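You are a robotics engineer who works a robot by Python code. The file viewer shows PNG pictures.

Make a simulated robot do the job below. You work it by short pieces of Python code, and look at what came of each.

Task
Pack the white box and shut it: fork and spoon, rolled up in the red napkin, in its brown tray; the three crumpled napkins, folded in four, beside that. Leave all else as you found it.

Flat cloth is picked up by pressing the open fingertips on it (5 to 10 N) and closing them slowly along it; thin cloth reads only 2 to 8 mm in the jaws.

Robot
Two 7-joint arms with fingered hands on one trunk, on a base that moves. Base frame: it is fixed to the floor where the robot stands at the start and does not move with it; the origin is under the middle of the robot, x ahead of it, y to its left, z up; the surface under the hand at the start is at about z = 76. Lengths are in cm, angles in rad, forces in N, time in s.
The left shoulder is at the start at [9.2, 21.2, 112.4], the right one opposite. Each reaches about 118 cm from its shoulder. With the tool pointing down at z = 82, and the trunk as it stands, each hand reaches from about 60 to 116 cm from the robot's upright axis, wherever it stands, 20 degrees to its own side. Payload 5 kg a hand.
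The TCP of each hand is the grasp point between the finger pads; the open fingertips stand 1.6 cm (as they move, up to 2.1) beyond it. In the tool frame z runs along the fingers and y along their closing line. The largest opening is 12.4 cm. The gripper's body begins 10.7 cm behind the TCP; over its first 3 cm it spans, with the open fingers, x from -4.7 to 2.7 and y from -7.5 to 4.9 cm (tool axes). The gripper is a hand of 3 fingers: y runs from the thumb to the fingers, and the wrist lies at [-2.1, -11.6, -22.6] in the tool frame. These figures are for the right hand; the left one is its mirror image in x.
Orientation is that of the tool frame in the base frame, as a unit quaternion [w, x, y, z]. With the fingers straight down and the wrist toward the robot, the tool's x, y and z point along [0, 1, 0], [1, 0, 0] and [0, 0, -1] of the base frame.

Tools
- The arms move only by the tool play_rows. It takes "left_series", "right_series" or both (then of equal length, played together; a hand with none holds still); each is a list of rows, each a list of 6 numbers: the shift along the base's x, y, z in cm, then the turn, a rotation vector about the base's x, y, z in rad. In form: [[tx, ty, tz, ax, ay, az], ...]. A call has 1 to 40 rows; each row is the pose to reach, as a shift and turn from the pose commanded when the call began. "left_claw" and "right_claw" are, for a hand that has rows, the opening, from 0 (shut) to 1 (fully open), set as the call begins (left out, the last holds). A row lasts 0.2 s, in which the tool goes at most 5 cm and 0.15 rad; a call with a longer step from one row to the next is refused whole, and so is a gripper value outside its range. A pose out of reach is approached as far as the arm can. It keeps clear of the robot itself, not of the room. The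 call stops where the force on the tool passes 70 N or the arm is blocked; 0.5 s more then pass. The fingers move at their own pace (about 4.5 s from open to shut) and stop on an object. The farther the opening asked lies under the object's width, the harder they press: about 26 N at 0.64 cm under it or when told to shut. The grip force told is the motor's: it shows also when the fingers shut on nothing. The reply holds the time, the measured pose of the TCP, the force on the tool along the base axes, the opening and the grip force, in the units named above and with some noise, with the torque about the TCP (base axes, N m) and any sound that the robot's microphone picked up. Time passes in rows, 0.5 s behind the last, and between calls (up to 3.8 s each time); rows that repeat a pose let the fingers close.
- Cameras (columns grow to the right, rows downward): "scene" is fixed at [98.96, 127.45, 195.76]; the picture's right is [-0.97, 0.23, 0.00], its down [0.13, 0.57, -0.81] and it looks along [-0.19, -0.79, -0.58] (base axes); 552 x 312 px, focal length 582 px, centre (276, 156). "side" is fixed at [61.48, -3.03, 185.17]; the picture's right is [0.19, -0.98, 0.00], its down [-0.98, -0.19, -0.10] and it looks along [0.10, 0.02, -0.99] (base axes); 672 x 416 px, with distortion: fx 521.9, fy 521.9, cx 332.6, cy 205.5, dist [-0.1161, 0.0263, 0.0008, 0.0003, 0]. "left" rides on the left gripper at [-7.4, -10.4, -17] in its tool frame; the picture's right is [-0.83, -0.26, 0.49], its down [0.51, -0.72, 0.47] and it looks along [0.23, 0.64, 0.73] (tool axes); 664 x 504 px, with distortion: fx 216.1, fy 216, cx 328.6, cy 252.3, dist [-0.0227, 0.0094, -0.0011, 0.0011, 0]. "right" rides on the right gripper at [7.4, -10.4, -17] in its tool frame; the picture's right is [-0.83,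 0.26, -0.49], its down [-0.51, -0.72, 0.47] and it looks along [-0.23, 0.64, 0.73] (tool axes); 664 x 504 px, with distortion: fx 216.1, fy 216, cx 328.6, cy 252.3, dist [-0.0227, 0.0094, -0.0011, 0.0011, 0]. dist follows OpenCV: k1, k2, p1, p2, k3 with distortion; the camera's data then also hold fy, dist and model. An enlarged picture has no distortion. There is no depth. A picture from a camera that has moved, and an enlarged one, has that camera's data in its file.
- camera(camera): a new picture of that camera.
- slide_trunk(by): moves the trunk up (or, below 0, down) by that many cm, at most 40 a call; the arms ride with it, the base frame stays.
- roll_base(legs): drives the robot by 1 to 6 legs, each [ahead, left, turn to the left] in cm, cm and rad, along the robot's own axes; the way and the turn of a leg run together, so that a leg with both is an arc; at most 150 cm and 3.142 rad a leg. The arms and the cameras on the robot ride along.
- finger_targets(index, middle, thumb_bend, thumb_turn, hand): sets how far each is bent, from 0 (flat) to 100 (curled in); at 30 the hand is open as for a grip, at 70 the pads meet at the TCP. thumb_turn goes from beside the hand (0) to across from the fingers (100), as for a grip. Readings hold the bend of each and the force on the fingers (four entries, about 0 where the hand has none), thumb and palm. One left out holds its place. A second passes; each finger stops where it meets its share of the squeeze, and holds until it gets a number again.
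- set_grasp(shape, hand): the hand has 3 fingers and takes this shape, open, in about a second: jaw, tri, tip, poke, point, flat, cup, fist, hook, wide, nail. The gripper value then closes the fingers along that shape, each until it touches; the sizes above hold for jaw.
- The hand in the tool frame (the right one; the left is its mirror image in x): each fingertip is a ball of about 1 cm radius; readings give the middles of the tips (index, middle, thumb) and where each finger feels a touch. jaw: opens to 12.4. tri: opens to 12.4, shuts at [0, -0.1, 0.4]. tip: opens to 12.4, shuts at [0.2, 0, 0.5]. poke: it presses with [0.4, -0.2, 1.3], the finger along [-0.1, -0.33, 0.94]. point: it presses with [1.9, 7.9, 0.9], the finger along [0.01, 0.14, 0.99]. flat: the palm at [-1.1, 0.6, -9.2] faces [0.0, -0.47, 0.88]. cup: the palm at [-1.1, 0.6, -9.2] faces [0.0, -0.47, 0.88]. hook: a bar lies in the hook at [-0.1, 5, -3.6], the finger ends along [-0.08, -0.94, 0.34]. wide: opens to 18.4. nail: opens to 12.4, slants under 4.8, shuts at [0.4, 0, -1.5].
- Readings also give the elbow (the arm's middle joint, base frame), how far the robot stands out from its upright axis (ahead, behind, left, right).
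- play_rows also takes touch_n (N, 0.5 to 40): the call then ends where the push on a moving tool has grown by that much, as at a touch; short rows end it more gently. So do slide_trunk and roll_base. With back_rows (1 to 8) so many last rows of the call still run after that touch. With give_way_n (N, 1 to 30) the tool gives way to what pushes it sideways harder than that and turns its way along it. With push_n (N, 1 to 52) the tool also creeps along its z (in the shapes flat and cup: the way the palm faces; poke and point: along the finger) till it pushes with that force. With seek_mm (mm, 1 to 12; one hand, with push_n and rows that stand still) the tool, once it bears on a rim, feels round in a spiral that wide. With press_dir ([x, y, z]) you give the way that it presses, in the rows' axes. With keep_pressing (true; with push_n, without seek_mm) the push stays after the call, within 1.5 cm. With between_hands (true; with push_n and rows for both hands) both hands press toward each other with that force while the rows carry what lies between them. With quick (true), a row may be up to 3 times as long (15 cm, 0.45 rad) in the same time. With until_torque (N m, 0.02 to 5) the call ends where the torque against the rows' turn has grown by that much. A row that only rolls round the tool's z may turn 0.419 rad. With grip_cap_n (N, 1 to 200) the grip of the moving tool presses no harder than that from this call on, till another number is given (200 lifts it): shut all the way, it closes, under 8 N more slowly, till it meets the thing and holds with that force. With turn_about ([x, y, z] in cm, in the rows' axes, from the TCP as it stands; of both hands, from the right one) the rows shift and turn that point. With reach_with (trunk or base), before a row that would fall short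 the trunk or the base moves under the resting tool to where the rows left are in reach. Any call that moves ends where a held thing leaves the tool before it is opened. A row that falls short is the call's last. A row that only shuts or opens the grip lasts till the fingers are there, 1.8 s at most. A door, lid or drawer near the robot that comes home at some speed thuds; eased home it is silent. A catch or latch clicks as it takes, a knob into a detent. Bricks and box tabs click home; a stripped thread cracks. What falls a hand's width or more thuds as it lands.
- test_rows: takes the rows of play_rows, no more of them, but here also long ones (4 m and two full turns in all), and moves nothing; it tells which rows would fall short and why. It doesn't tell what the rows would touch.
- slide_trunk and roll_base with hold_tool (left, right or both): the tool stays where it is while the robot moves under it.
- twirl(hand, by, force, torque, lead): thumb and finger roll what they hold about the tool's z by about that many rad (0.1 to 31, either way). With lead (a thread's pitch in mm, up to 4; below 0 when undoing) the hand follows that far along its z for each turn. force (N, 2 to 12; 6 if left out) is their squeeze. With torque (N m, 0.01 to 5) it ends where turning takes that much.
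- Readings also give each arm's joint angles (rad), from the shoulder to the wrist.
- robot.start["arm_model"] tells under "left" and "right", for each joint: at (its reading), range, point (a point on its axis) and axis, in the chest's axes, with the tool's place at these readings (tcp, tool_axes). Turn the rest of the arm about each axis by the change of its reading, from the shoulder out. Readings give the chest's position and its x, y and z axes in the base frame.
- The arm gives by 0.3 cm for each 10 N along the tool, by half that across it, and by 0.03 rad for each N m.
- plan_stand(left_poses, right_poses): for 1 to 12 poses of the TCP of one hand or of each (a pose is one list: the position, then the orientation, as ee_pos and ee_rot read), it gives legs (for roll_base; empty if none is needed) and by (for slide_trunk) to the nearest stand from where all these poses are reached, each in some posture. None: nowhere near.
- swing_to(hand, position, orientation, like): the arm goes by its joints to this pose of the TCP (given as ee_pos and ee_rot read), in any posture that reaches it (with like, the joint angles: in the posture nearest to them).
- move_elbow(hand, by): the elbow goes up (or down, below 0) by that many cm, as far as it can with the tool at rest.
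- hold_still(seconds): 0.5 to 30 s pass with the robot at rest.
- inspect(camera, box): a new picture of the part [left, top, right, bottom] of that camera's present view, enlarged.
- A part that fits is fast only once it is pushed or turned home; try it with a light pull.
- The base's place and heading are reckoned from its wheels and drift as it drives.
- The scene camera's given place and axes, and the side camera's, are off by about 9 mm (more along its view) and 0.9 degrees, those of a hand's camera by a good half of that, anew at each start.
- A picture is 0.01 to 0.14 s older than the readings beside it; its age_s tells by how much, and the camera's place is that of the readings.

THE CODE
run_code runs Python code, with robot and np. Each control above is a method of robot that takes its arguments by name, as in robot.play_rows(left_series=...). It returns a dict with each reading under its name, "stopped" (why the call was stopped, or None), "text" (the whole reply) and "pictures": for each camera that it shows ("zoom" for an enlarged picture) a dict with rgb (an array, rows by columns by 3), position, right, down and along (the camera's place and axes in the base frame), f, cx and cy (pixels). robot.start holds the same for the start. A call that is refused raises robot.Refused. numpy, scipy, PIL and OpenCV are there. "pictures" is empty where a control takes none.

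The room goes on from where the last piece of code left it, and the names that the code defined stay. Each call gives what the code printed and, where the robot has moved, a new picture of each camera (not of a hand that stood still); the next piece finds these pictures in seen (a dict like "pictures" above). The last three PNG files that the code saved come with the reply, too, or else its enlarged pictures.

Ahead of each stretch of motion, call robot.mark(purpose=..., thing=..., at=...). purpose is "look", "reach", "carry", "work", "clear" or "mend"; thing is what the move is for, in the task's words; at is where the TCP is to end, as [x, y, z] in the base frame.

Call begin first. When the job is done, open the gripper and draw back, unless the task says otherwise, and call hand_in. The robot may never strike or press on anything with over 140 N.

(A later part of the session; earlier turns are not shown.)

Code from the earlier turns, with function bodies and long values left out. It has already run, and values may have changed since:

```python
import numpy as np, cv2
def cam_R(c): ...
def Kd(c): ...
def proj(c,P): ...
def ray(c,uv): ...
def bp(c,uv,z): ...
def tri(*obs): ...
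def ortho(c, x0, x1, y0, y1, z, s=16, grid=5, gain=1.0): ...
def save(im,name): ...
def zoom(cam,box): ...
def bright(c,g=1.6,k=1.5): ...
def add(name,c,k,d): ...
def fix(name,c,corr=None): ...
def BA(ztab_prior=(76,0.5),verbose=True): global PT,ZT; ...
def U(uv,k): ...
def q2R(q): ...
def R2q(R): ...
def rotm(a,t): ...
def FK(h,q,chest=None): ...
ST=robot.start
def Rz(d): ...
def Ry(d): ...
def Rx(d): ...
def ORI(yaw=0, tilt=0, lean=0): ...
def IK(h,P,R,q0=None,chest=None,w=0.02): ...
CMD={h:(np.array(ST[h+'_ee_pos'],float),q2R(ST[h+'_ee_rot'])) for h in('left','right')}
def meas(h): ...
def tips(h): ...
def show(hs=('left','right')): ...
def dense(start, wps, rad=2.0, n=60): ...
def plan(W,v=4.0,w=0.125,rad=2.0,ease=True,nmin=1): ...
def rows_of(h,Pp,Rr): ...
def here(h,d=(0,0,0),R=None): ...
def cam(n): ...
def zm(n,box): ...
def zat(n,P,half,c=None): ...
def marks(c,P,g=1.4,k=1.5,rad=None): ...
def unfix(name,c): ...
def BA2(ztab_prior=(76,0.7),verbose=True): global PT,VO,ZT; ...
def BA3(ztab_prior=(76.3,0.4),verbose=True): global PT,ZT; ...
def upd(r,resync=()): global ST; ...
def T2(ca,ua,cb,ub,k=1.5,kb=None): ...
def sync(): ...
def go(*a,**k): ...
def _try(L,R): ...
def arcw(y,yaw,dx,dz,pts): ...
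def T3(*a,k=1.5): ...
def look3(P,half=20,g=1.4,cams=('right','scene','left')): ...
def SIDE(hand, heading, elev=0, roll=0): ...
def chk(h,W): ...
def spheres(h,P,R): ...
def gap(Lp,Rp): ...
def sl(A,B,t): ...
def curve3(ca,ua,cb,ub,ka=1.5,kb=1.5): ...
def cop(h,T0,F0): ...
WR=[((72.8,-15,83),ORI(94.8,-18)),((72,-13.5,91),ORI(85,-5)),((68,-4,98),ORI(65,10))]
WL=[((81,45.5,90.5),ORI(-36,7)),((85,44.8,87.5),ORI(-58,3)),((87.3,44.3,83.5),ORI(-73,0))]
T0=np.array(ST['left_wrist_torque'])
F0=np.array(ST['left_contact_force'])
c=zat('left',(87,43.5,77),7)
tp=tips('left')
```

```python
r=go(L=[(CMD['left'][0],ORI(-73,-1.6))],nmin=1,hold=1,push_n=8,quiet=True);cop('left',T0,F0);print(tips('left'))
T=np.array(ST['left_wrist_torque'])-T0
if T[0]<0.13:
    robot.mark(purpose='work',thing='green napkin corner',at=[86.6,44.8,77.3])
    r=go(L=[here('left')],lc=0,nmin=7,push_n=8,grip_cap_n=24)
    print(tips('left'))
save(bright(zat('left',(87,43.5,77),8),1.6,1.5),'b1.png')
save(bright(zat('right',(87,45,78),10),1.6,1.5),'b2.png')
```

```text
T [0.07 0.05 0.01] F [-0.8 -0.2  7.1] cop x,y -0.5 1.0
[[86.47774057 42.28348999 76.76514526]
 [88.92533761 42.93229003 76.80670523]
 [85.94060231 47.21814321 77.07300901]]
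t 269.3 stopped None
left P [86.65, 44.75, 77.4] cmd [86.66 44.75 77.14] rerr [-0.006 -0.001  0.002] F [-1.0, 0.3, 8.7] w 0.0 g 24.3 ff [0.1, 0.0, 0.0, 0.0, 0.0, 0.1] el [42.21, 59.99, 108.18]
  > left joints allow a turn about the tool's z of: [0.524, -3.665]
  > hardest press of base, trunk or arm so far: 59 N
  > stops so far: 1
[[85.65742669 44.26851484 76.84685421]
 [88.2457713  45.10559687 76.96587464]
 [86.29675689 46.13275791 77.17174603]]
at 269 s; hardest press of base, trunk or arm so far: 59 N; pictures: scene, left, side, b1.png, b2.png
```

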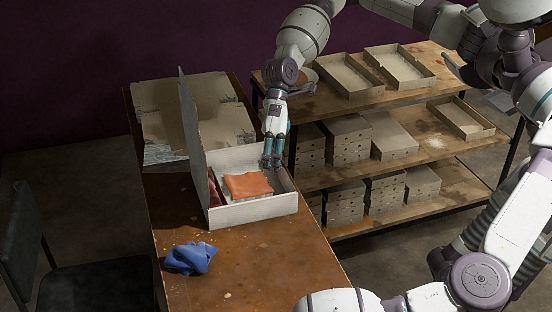

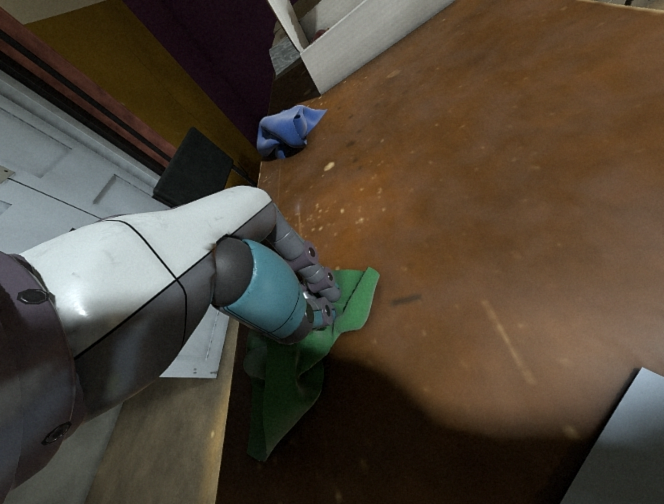

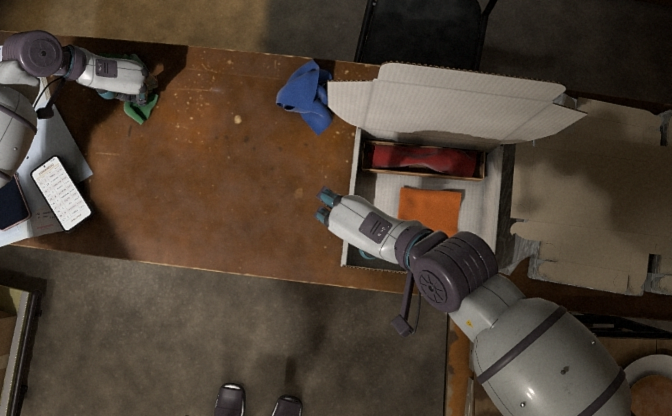

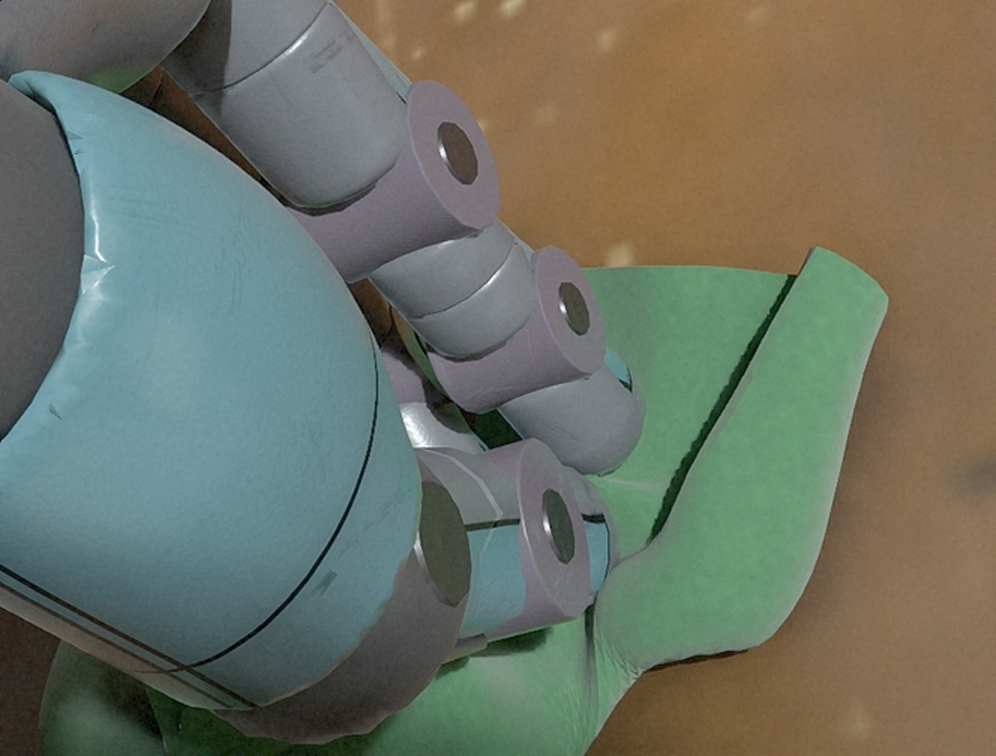

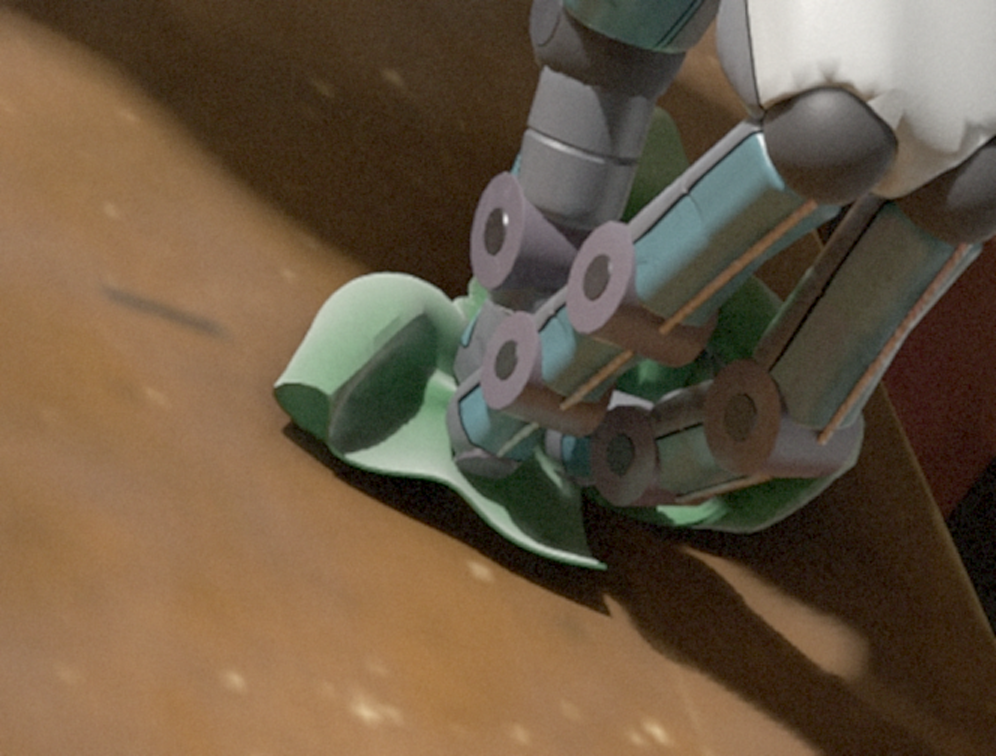

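```python
robot.mark(purpose='work',thing='green napkin',at=[76,32,112])
r=go(L=[((86.5,44.5,84),ORI(-73,0))],v=1.6)
save(bright(zat('right',(87,45,81),12),1.6,1.5),'b2.png')
save(bright(zat('left',(87,45,81),10),1.6,1.5),'b1.png')
```

```text
t 271.0 stopped None
left P [86.42, 44.51, 83.74] cmd [86.5 44.5 84. ] rerr [0.001 0.006 0.002] F [0.4, -0.1, -0.4] w 0.0 g 23.8 ff [0.1, 0.0, 0.0, 0.0, 0.0, 0.1] el [41.5, 62.01, 110.28]
  > left joints allow a turn about the tool's z of: [0.873, -4.014]
  > hardest press of base, trunk or arm so far: 59 N
  > stops so far: 1
at 271 s; hardest press of base, trunk or arm so far: 59 N; pictures: scene, left, side, b2.png, b1.png
```

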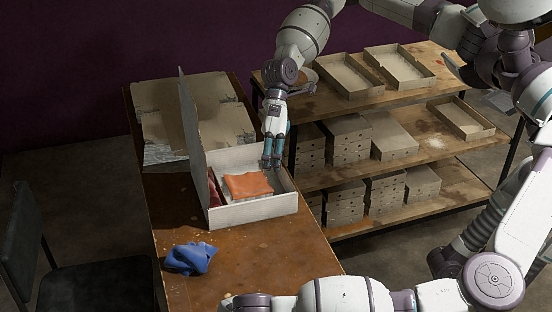

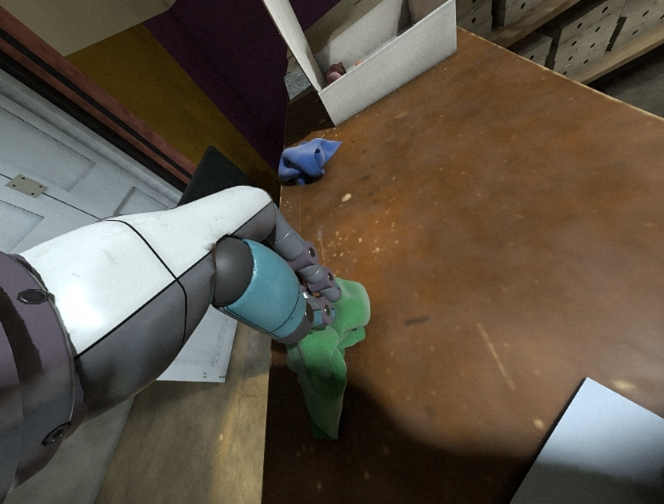

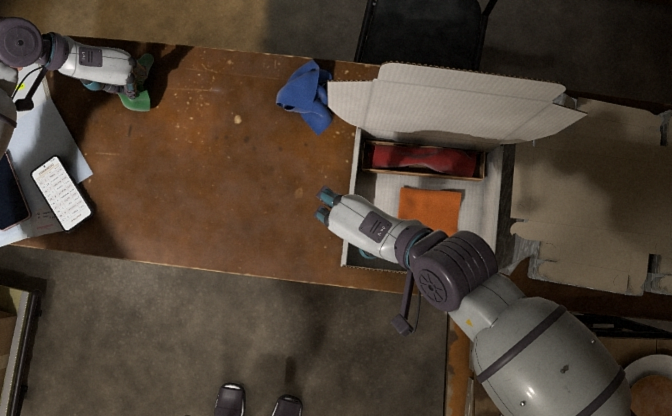

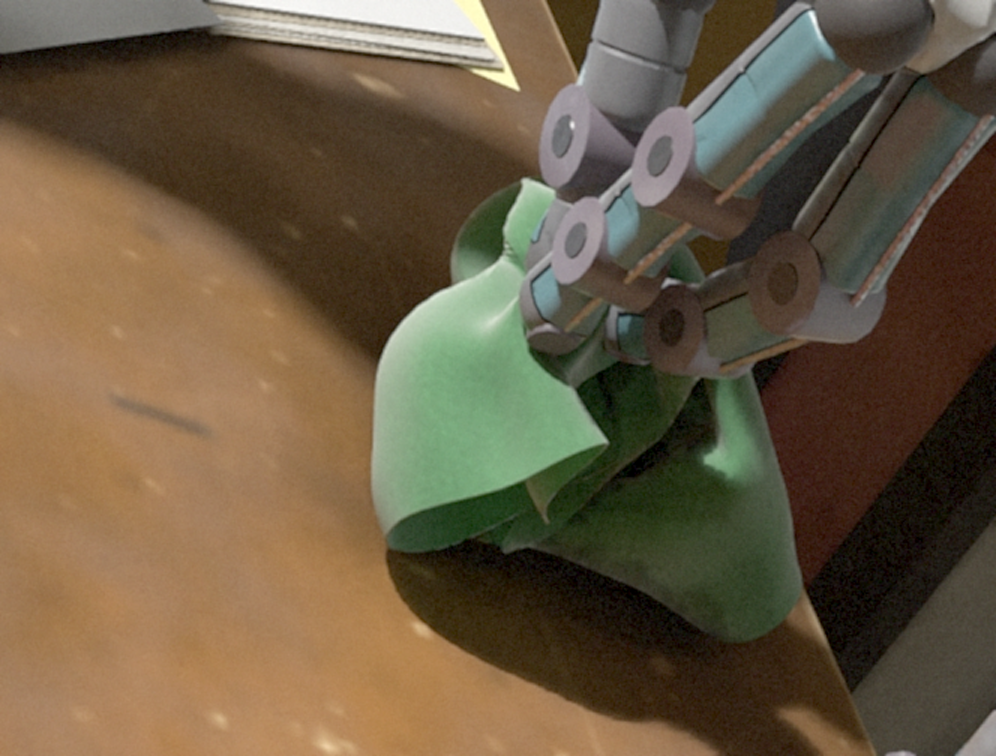

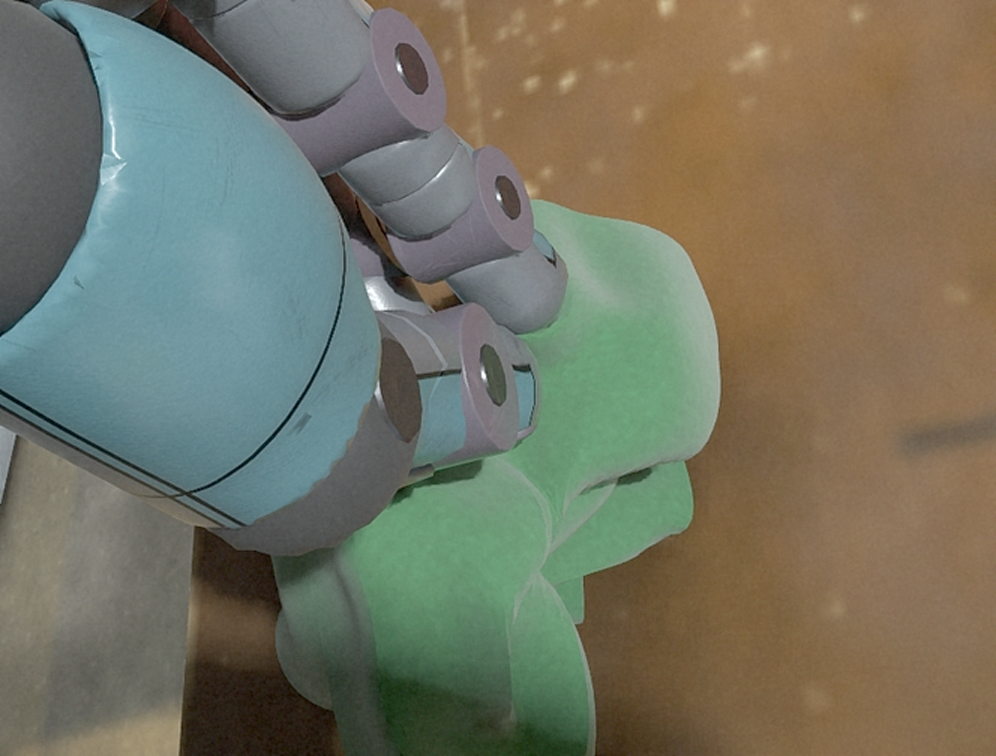

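```python
WL=[((85,42.5,97),ORI(-55,4)),((80.5,37,108),ORI(-25,8)),((76,32,111),ORI(0,10))]
RRs=SIDE('right',45,-25)
WR=[((66.5,1,98.5),sl(CMD['right'][1],RRs,.33)),((65,7,98.5),sl(CMD['right'][1],RRs,.66)),((64,14,98),RRs)]
print([gap(a,b)[0] for a,b in zip(WL,WR)]);chk('right',WR)
r=go(L=WL,R=WR,rc=4.0,v=2.0,w=0.11,rad=4,hold=2)
cs=look3((76,32,97),20,g=1.8,cams=('right','scene','left'))
```

```text
[np.float64(37.9), np.float64(31.6), np.float64(18.5)]
right [66.5  1.  98.5] [ 2.54  0.92 -2.55  2.13 -0.6  -0.23  2.68] 0.0 [[35.0, -46.0, 139.0], [55.0, -17.0, 113.0]]
right [65.   7.  98.5] [ 2.27  0.88 -2.36  2.31 -0.3  -0.89  2.84] 0.0 [[39.0, -44.0, 132.0], [47.0, -8.0, 108.0]]
right [64 14 98] [ 1.69  0.68 -1.8   2.33 -0.13 -1.58  3.  ] 0.0 [[44.0, -37.0, 113.0], [41.0, 7.0, 106.0]]
t 275.9 stopped None
left P [76.05, 31.99, 111.1] cmd [ 76.  32. 111.] rerr [ 0.001 -0.003  0.   ] F [-0.1, 0.1, -0.6] w 0.0 g 24.2 ff [0.0, 0.1, 0.0, 0.1, 0.1, 0.1] el [36.9, 69.79, 120.0]
right P [63.95, 13.92, 98.03] cmd [64. 14. 98.] rerr [0.003 0.005 0.001] F [0.2, 0.4, -0.3] w 3.71 g 0.0 ff [0.0, 0.0, 0.0, 0.0, 0.0, 0.0] el [39.31, -37.31, 104.39]
  > left joints allow a turn about the tool's z of: [3.84, -1.92]
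  > right joints allow a turn about the tool's z of: [1.396, -3.84]
  > hardest press of base, trunk or arm so far: 59 N
  > stops so far: 1
at 277 s; hardest press of base, trunk or arm so far: 59 N; pictures: scene, right, left, side, a1.png, a2.png, a3.png
```

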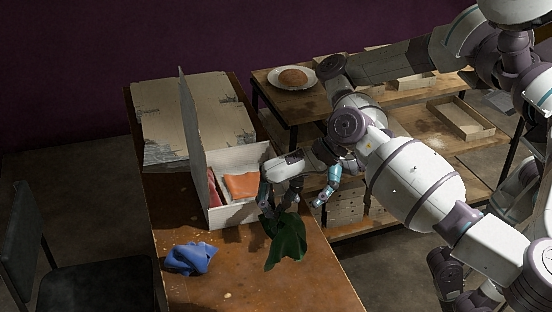

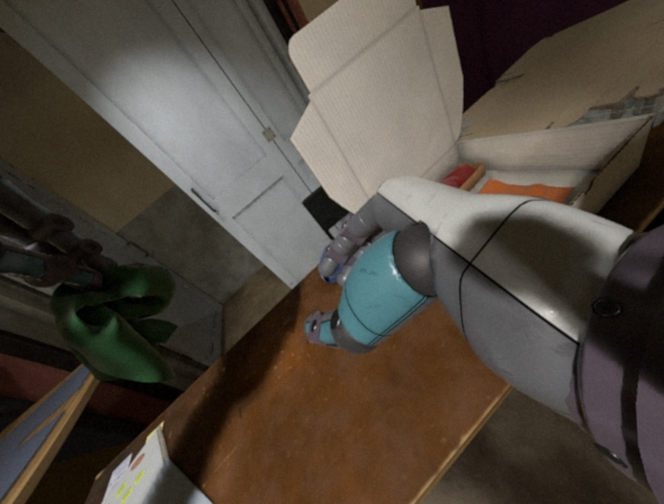

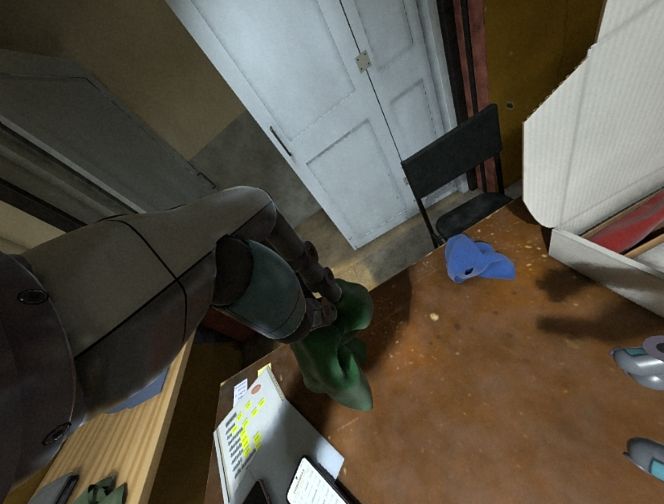

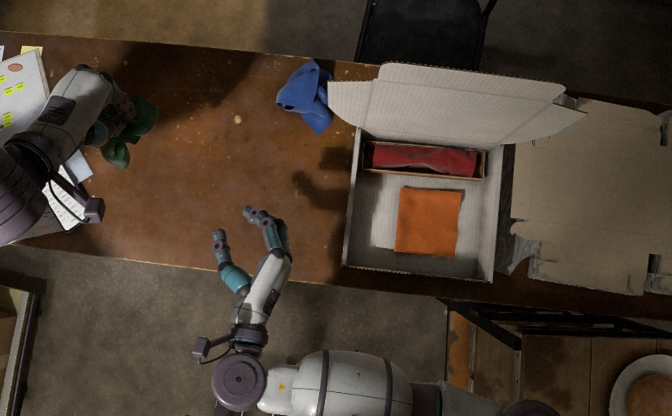

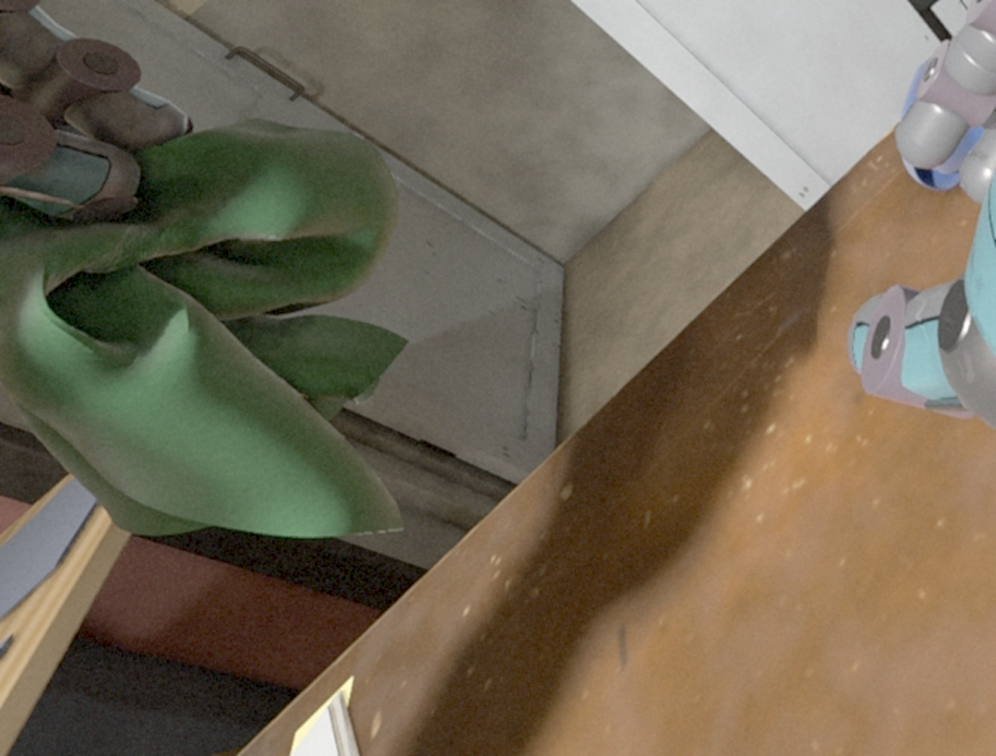

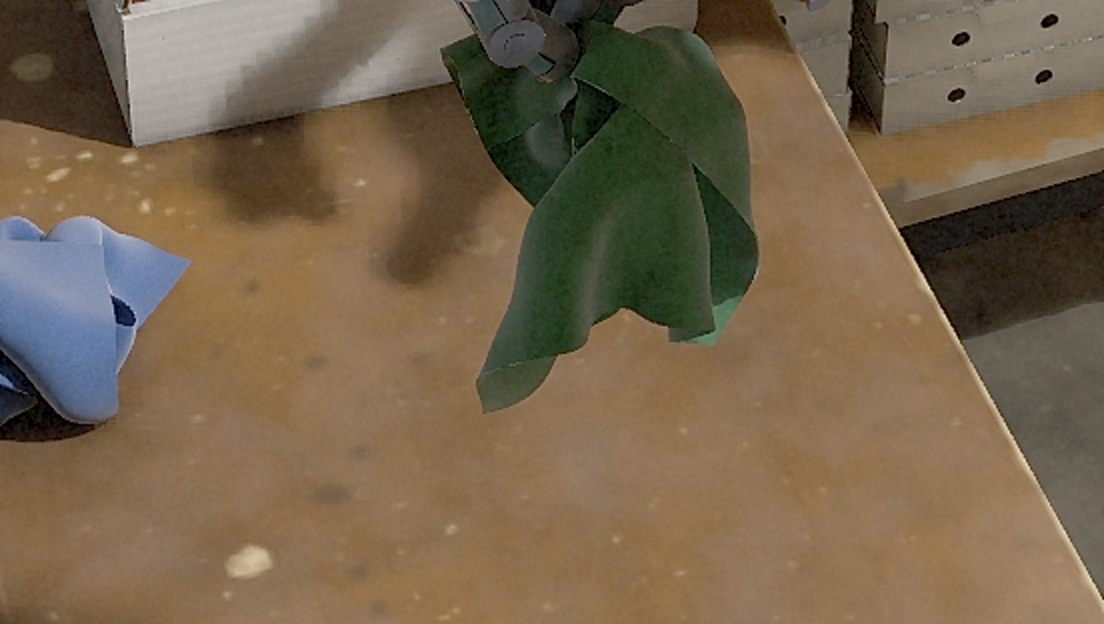

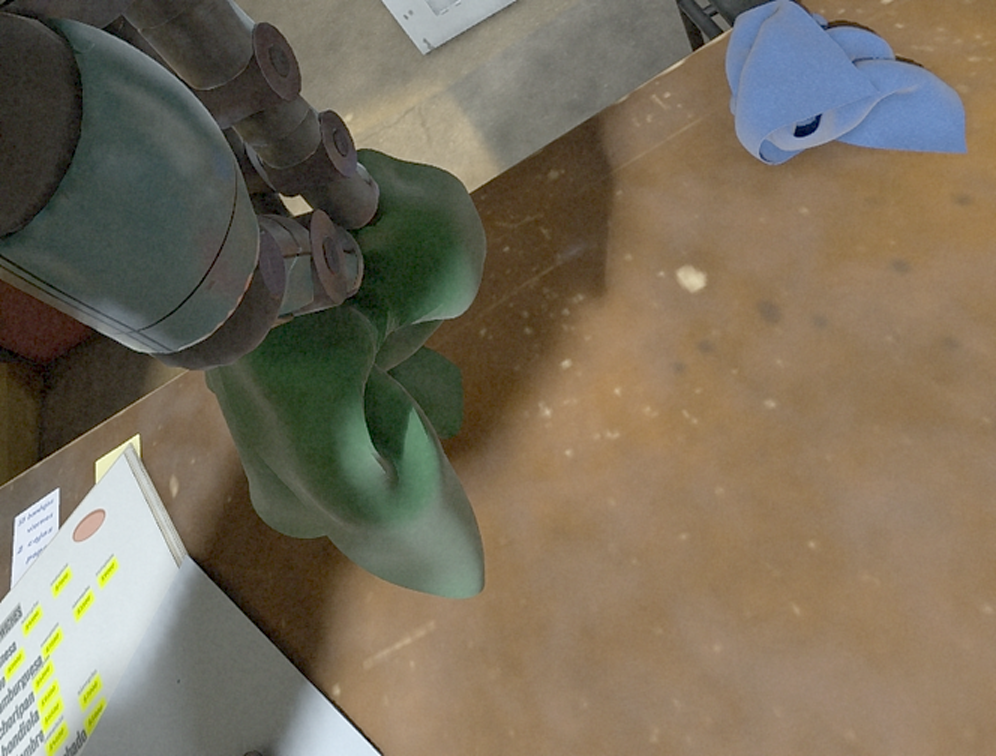

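```python
cs=look3((76,32,104),11,g=2.0,cams=('right','scene','side'))
```

```text
at 277 s; hardest press of base, trunk or arm so far: 59 N; pictures: a1.png, a2.png, a3.png
```

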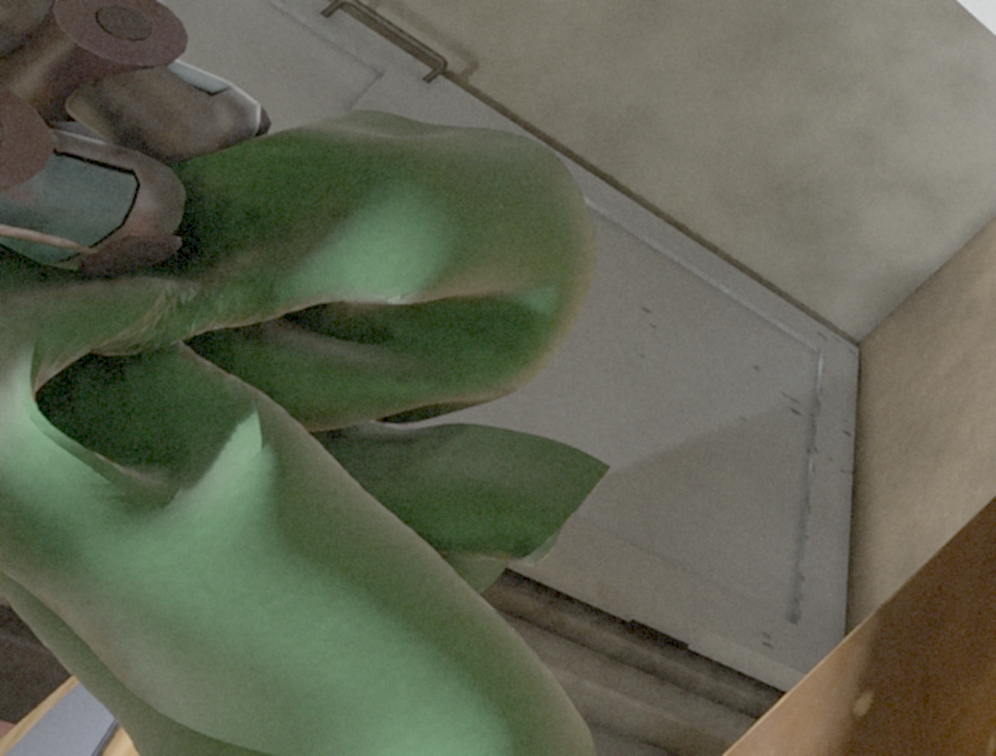

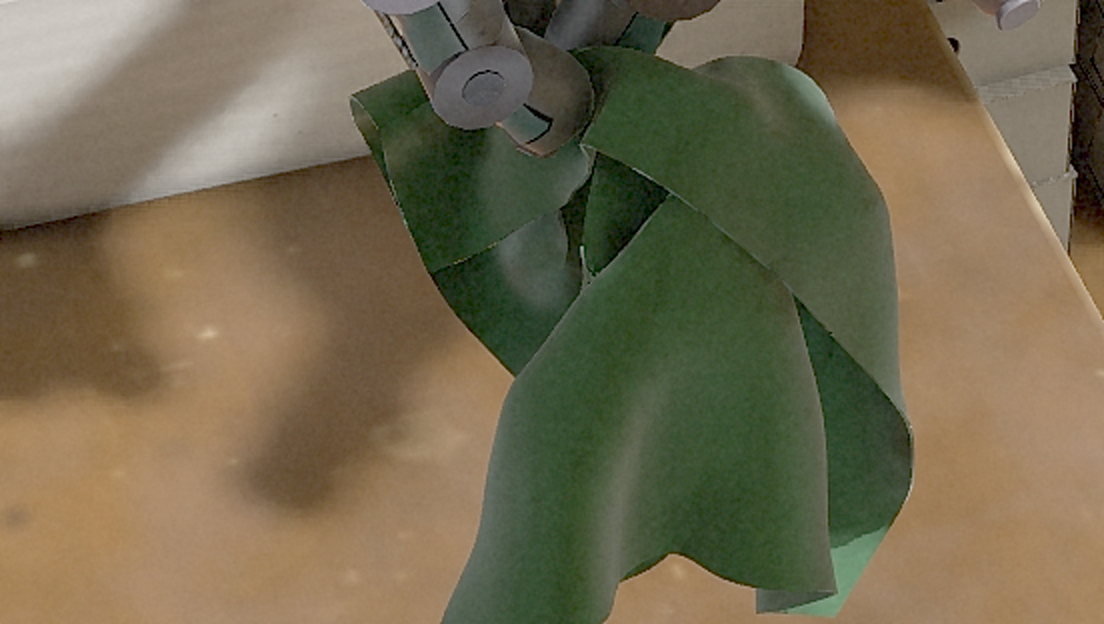

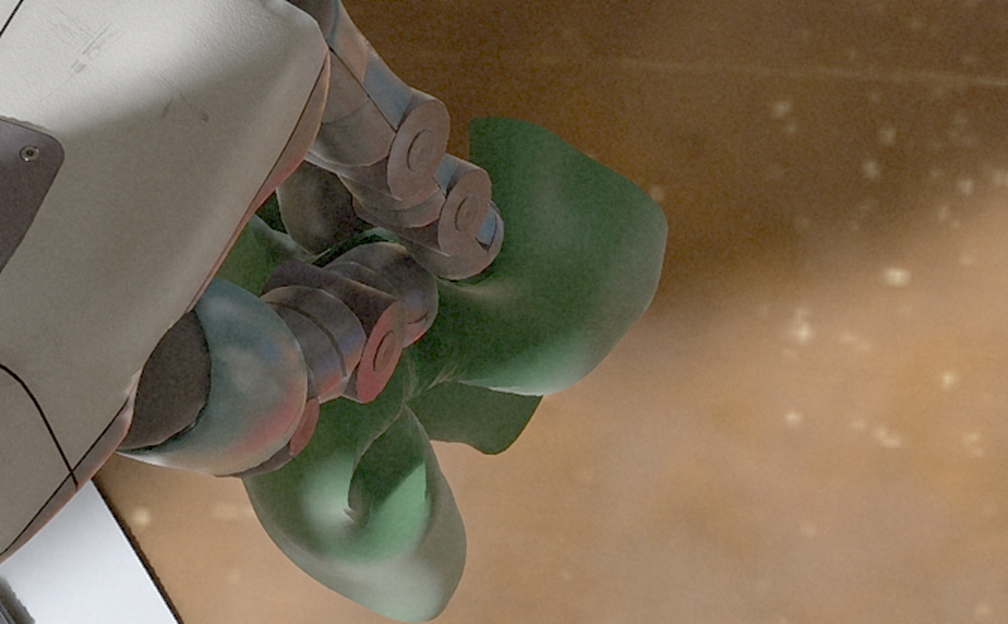

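```python
cs=look3((76,33,99),10,g=2.0,cams=('right','scene','left'))
```

```text
at 277 s; hardest press of base, trunk or arm so far: 59 N; pictures: a1.png, a2.png, a3.png
```

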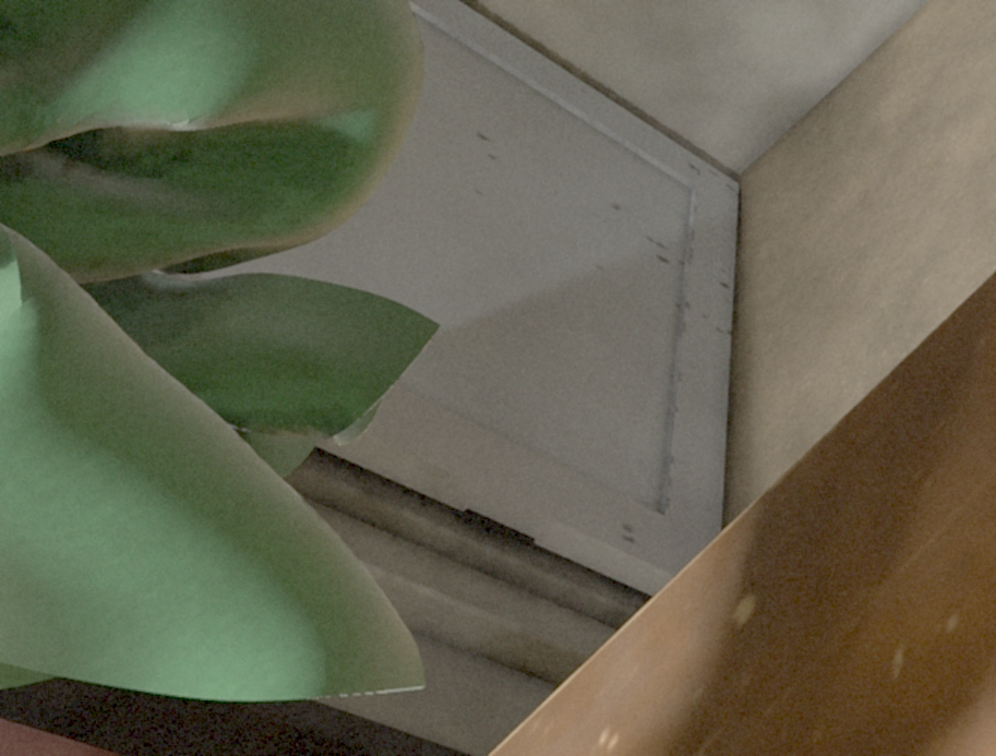

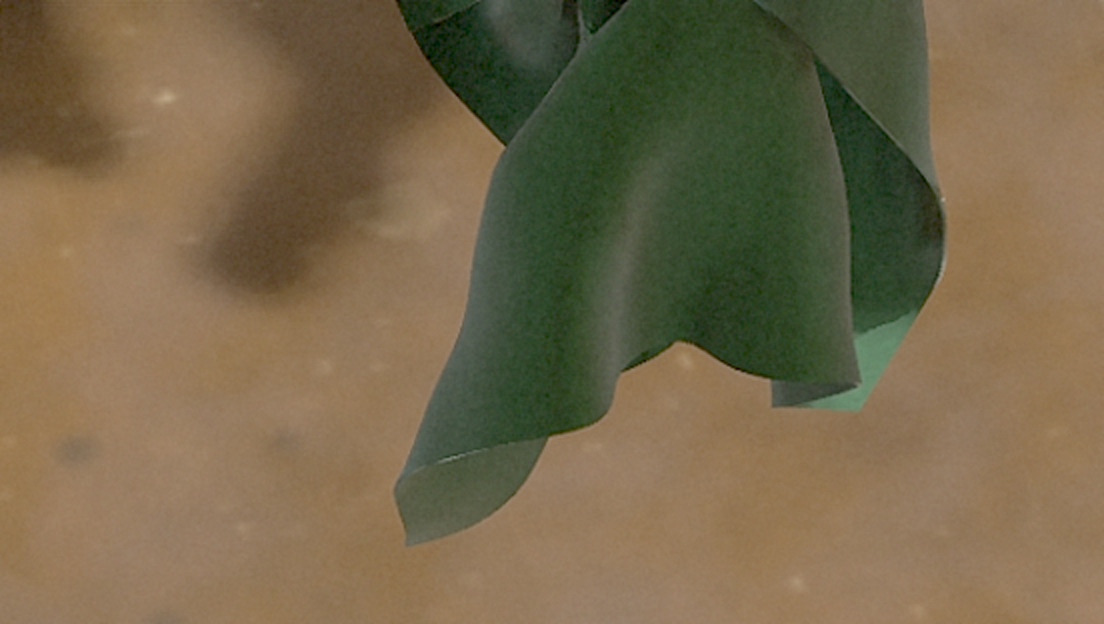

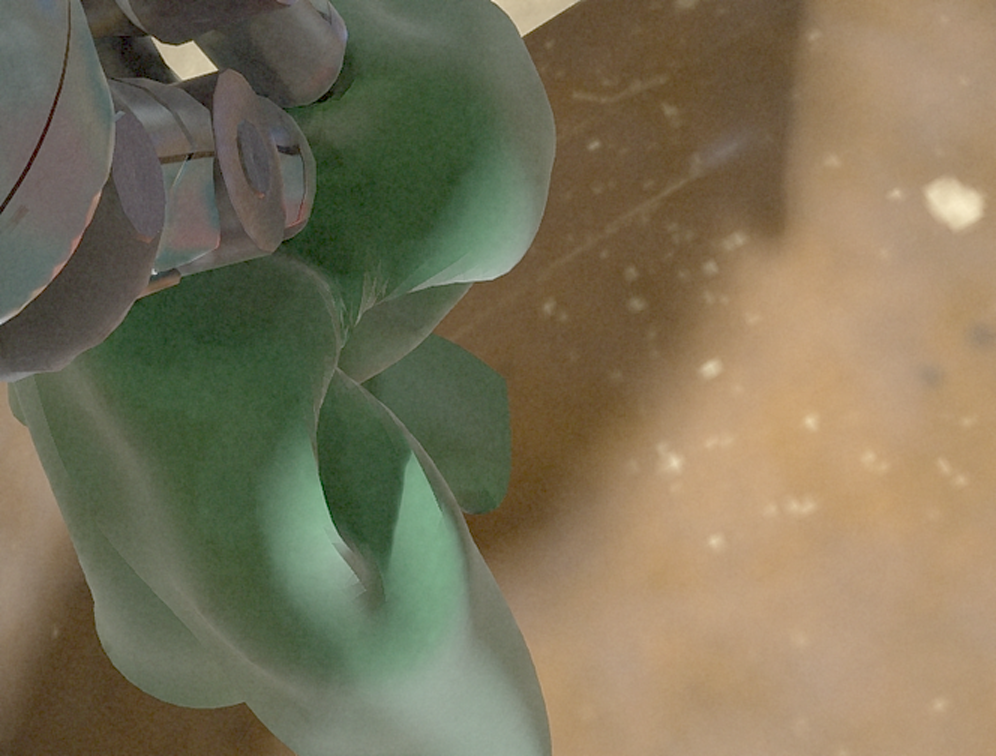

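```python
cr,csc,cl=cs
print('lobe1 tip',tri((cr,U((439,324),1.5)),(csc,U((408,545),2))))
print('lobe1 b',tri((cr,U((340,445),1.5)),(csc,U((545,440),2))), tri((cr,U((340,445),1.5)),(csc,U((490,515),2))))
for u in [(773,407),(860,410),(860,383)]: print('lobe2',u,tri((cr,U((424,688),1.5)),(csc,U(u,2))))
E=curve3(cr,[(439,324),(410,360),(380,400),(360,430),(340,445),(300,432),(240,430)],csc,[(394,485),(408,545),(450,532),(490,515),(520,490),(545,440)],kb=2)
E=curve3(csc,[(400,480),(440,460),(500,445),(550,436),(600,420),(620,375),(680,342),(730,368),(800,382),(860,383)],cr,[(439,324),(380,400),(340,445),(315,445),(288,478)],ka=2)
csd=zat('side',(76,33,99),10);save(bright(csd,2,1.5),'b1.png')
```

```text
lobe1 tip (array([80.24, 36.56, 98.63]), [array([-5.3, 26. ]), array([-17.7, -16.3])])
lobe1 b (array([77.08, 36.65, 99.82]), [array([ 0.4, -1.3]), array([0.9, 0.6])]) (array([78.34, 37.71, 99.31]), [array([ 0.3, -0.6]), array([0.5, 0.2])])
lobe2 (773, 407) (array([71.89, 35.2 , 97.59]), [array([  7.8, -27.5]), array([15.6,  9.3])])
lobe2 (860, 410) (array([70.84, 35.08, 97.67]), [array([-0.4,  1.8]), array([-0.9, -0.7])])
lobe2 (860, 383) (array([70.64, 34.73, 97.88]), [array([ 1.1, -3.6]), array([2. , 1.1])])
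(439, 324) [80.02 35.92 99.02] [394. 485.] 12.7
(410, 360) [79.84 36.45 99.15] [394. 485.] 0.7
(380, 400) [79.83 37.59 98.91] [407. 540.] 0.1
(360, 430) [78.84 37.64 99.06] [462. 527.] 0.1
(340, 445) [77.34 36.91 99.69] [536. 459.] 0.1
(300, 432) [78.98 38.38 99.88] [463. 526.] 0.1
(240, 430) [ 79.28  39.16 100.69] [456. 529.] 0.1
(400, 480) [79.7  36.4  99.18] [409. 363.] 0.1
(440, 460) [78.94 36.27 99.38] [397. 378.] 0.1
(500, 445) [77.87 36.37 99.62] [370. 412.] 0.1
(550, 436) [77.   36.55 99.83] [342. 442.] 0.1
(600, 420) [ 76.16  36.87 100.37] [293. 472.] 0.1
(620, 375) [ 75.62  36.11 100.62] [302. 461.] 0.1
(680, 342) [ 74.51  35.71 100.9 ] [288. 478.] 3.0
(730, 368) [ 74.04  35.9  100.76] [288. 478.] 16.9
(800, 382) [ 73.22  35.89 100.7 ] [288. 478.] 33.0
(860, 383) [ 72.44  35.75 100.72] [288. 478.] 45.3
at 277 s; hardest press of base, trunk or arm so far: 59 N; pictures: b1.png
```

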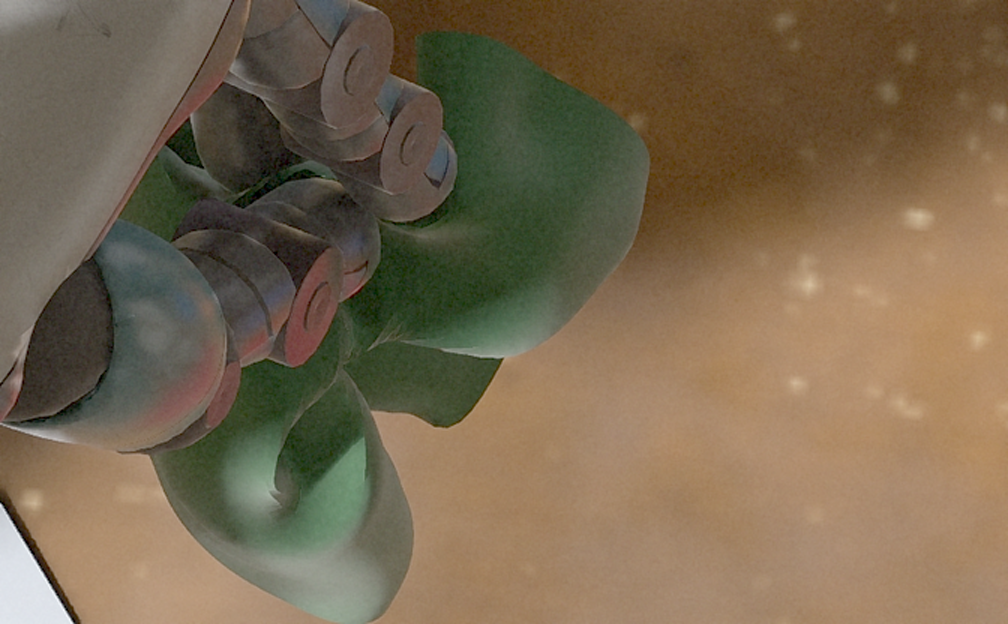

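```python
WL=[((76,31,111),ORI(38,10)),((76,30,111),ORI(75,10))]
chk('left',WL);print(gap(WL[1],CMD['right']),gap(WL[1],((72,28,99.3),SIDE('right',45,-20))))
robot.mark(purpose='work',thing='green napkin',at=[76,30,111])
r=go(L=WL,v=2,w=0.12,rad=1,hold=1)
cs=look3((73,28,101),11,g=2.0,cams=('right','scene','left'))
```

```text
left [ 76  31 111] [ 1.97  0.75 -1.39  1.97  0.77 -1.9   1.68] 0.0 [[44.0, 63.0, 125.0], [63.0, 23.0, 131.0]]
left [ 76  30 111] [ 2.34  0.52 -1.89  1.71  1.28 -2.01  2.36] 0.0 [[48.0, 54.0, 138.0], [70.0, 16.0, 131.0]]
(np.float64(19.7), 4, 7) (np.float64(8.8), 7, 7)
t 279.9 stopped None
left P [75.98, 30.04, 110.92] cmd [ 76.  30. 111.] rerr [ 0.005 -0.004 -0.004] F [0.0, 0.3, -0.7] w 0.0 g 23.4 ff [0.0, 0.0, 0.0, 0.1, 0.0, 0.0] el [48.2, 53.6, 138.31]
  > left joints allow a turn about the tool's z of: [5.061, -0.873]
  > hardest press of base, trunk or arm so far: 59 N
  > stops so far: 1
at 281 s; hardest press of base, trunk or arm so far: 59 N; pictures: scene, left, side, a1.png, a2.png, a3.png
```

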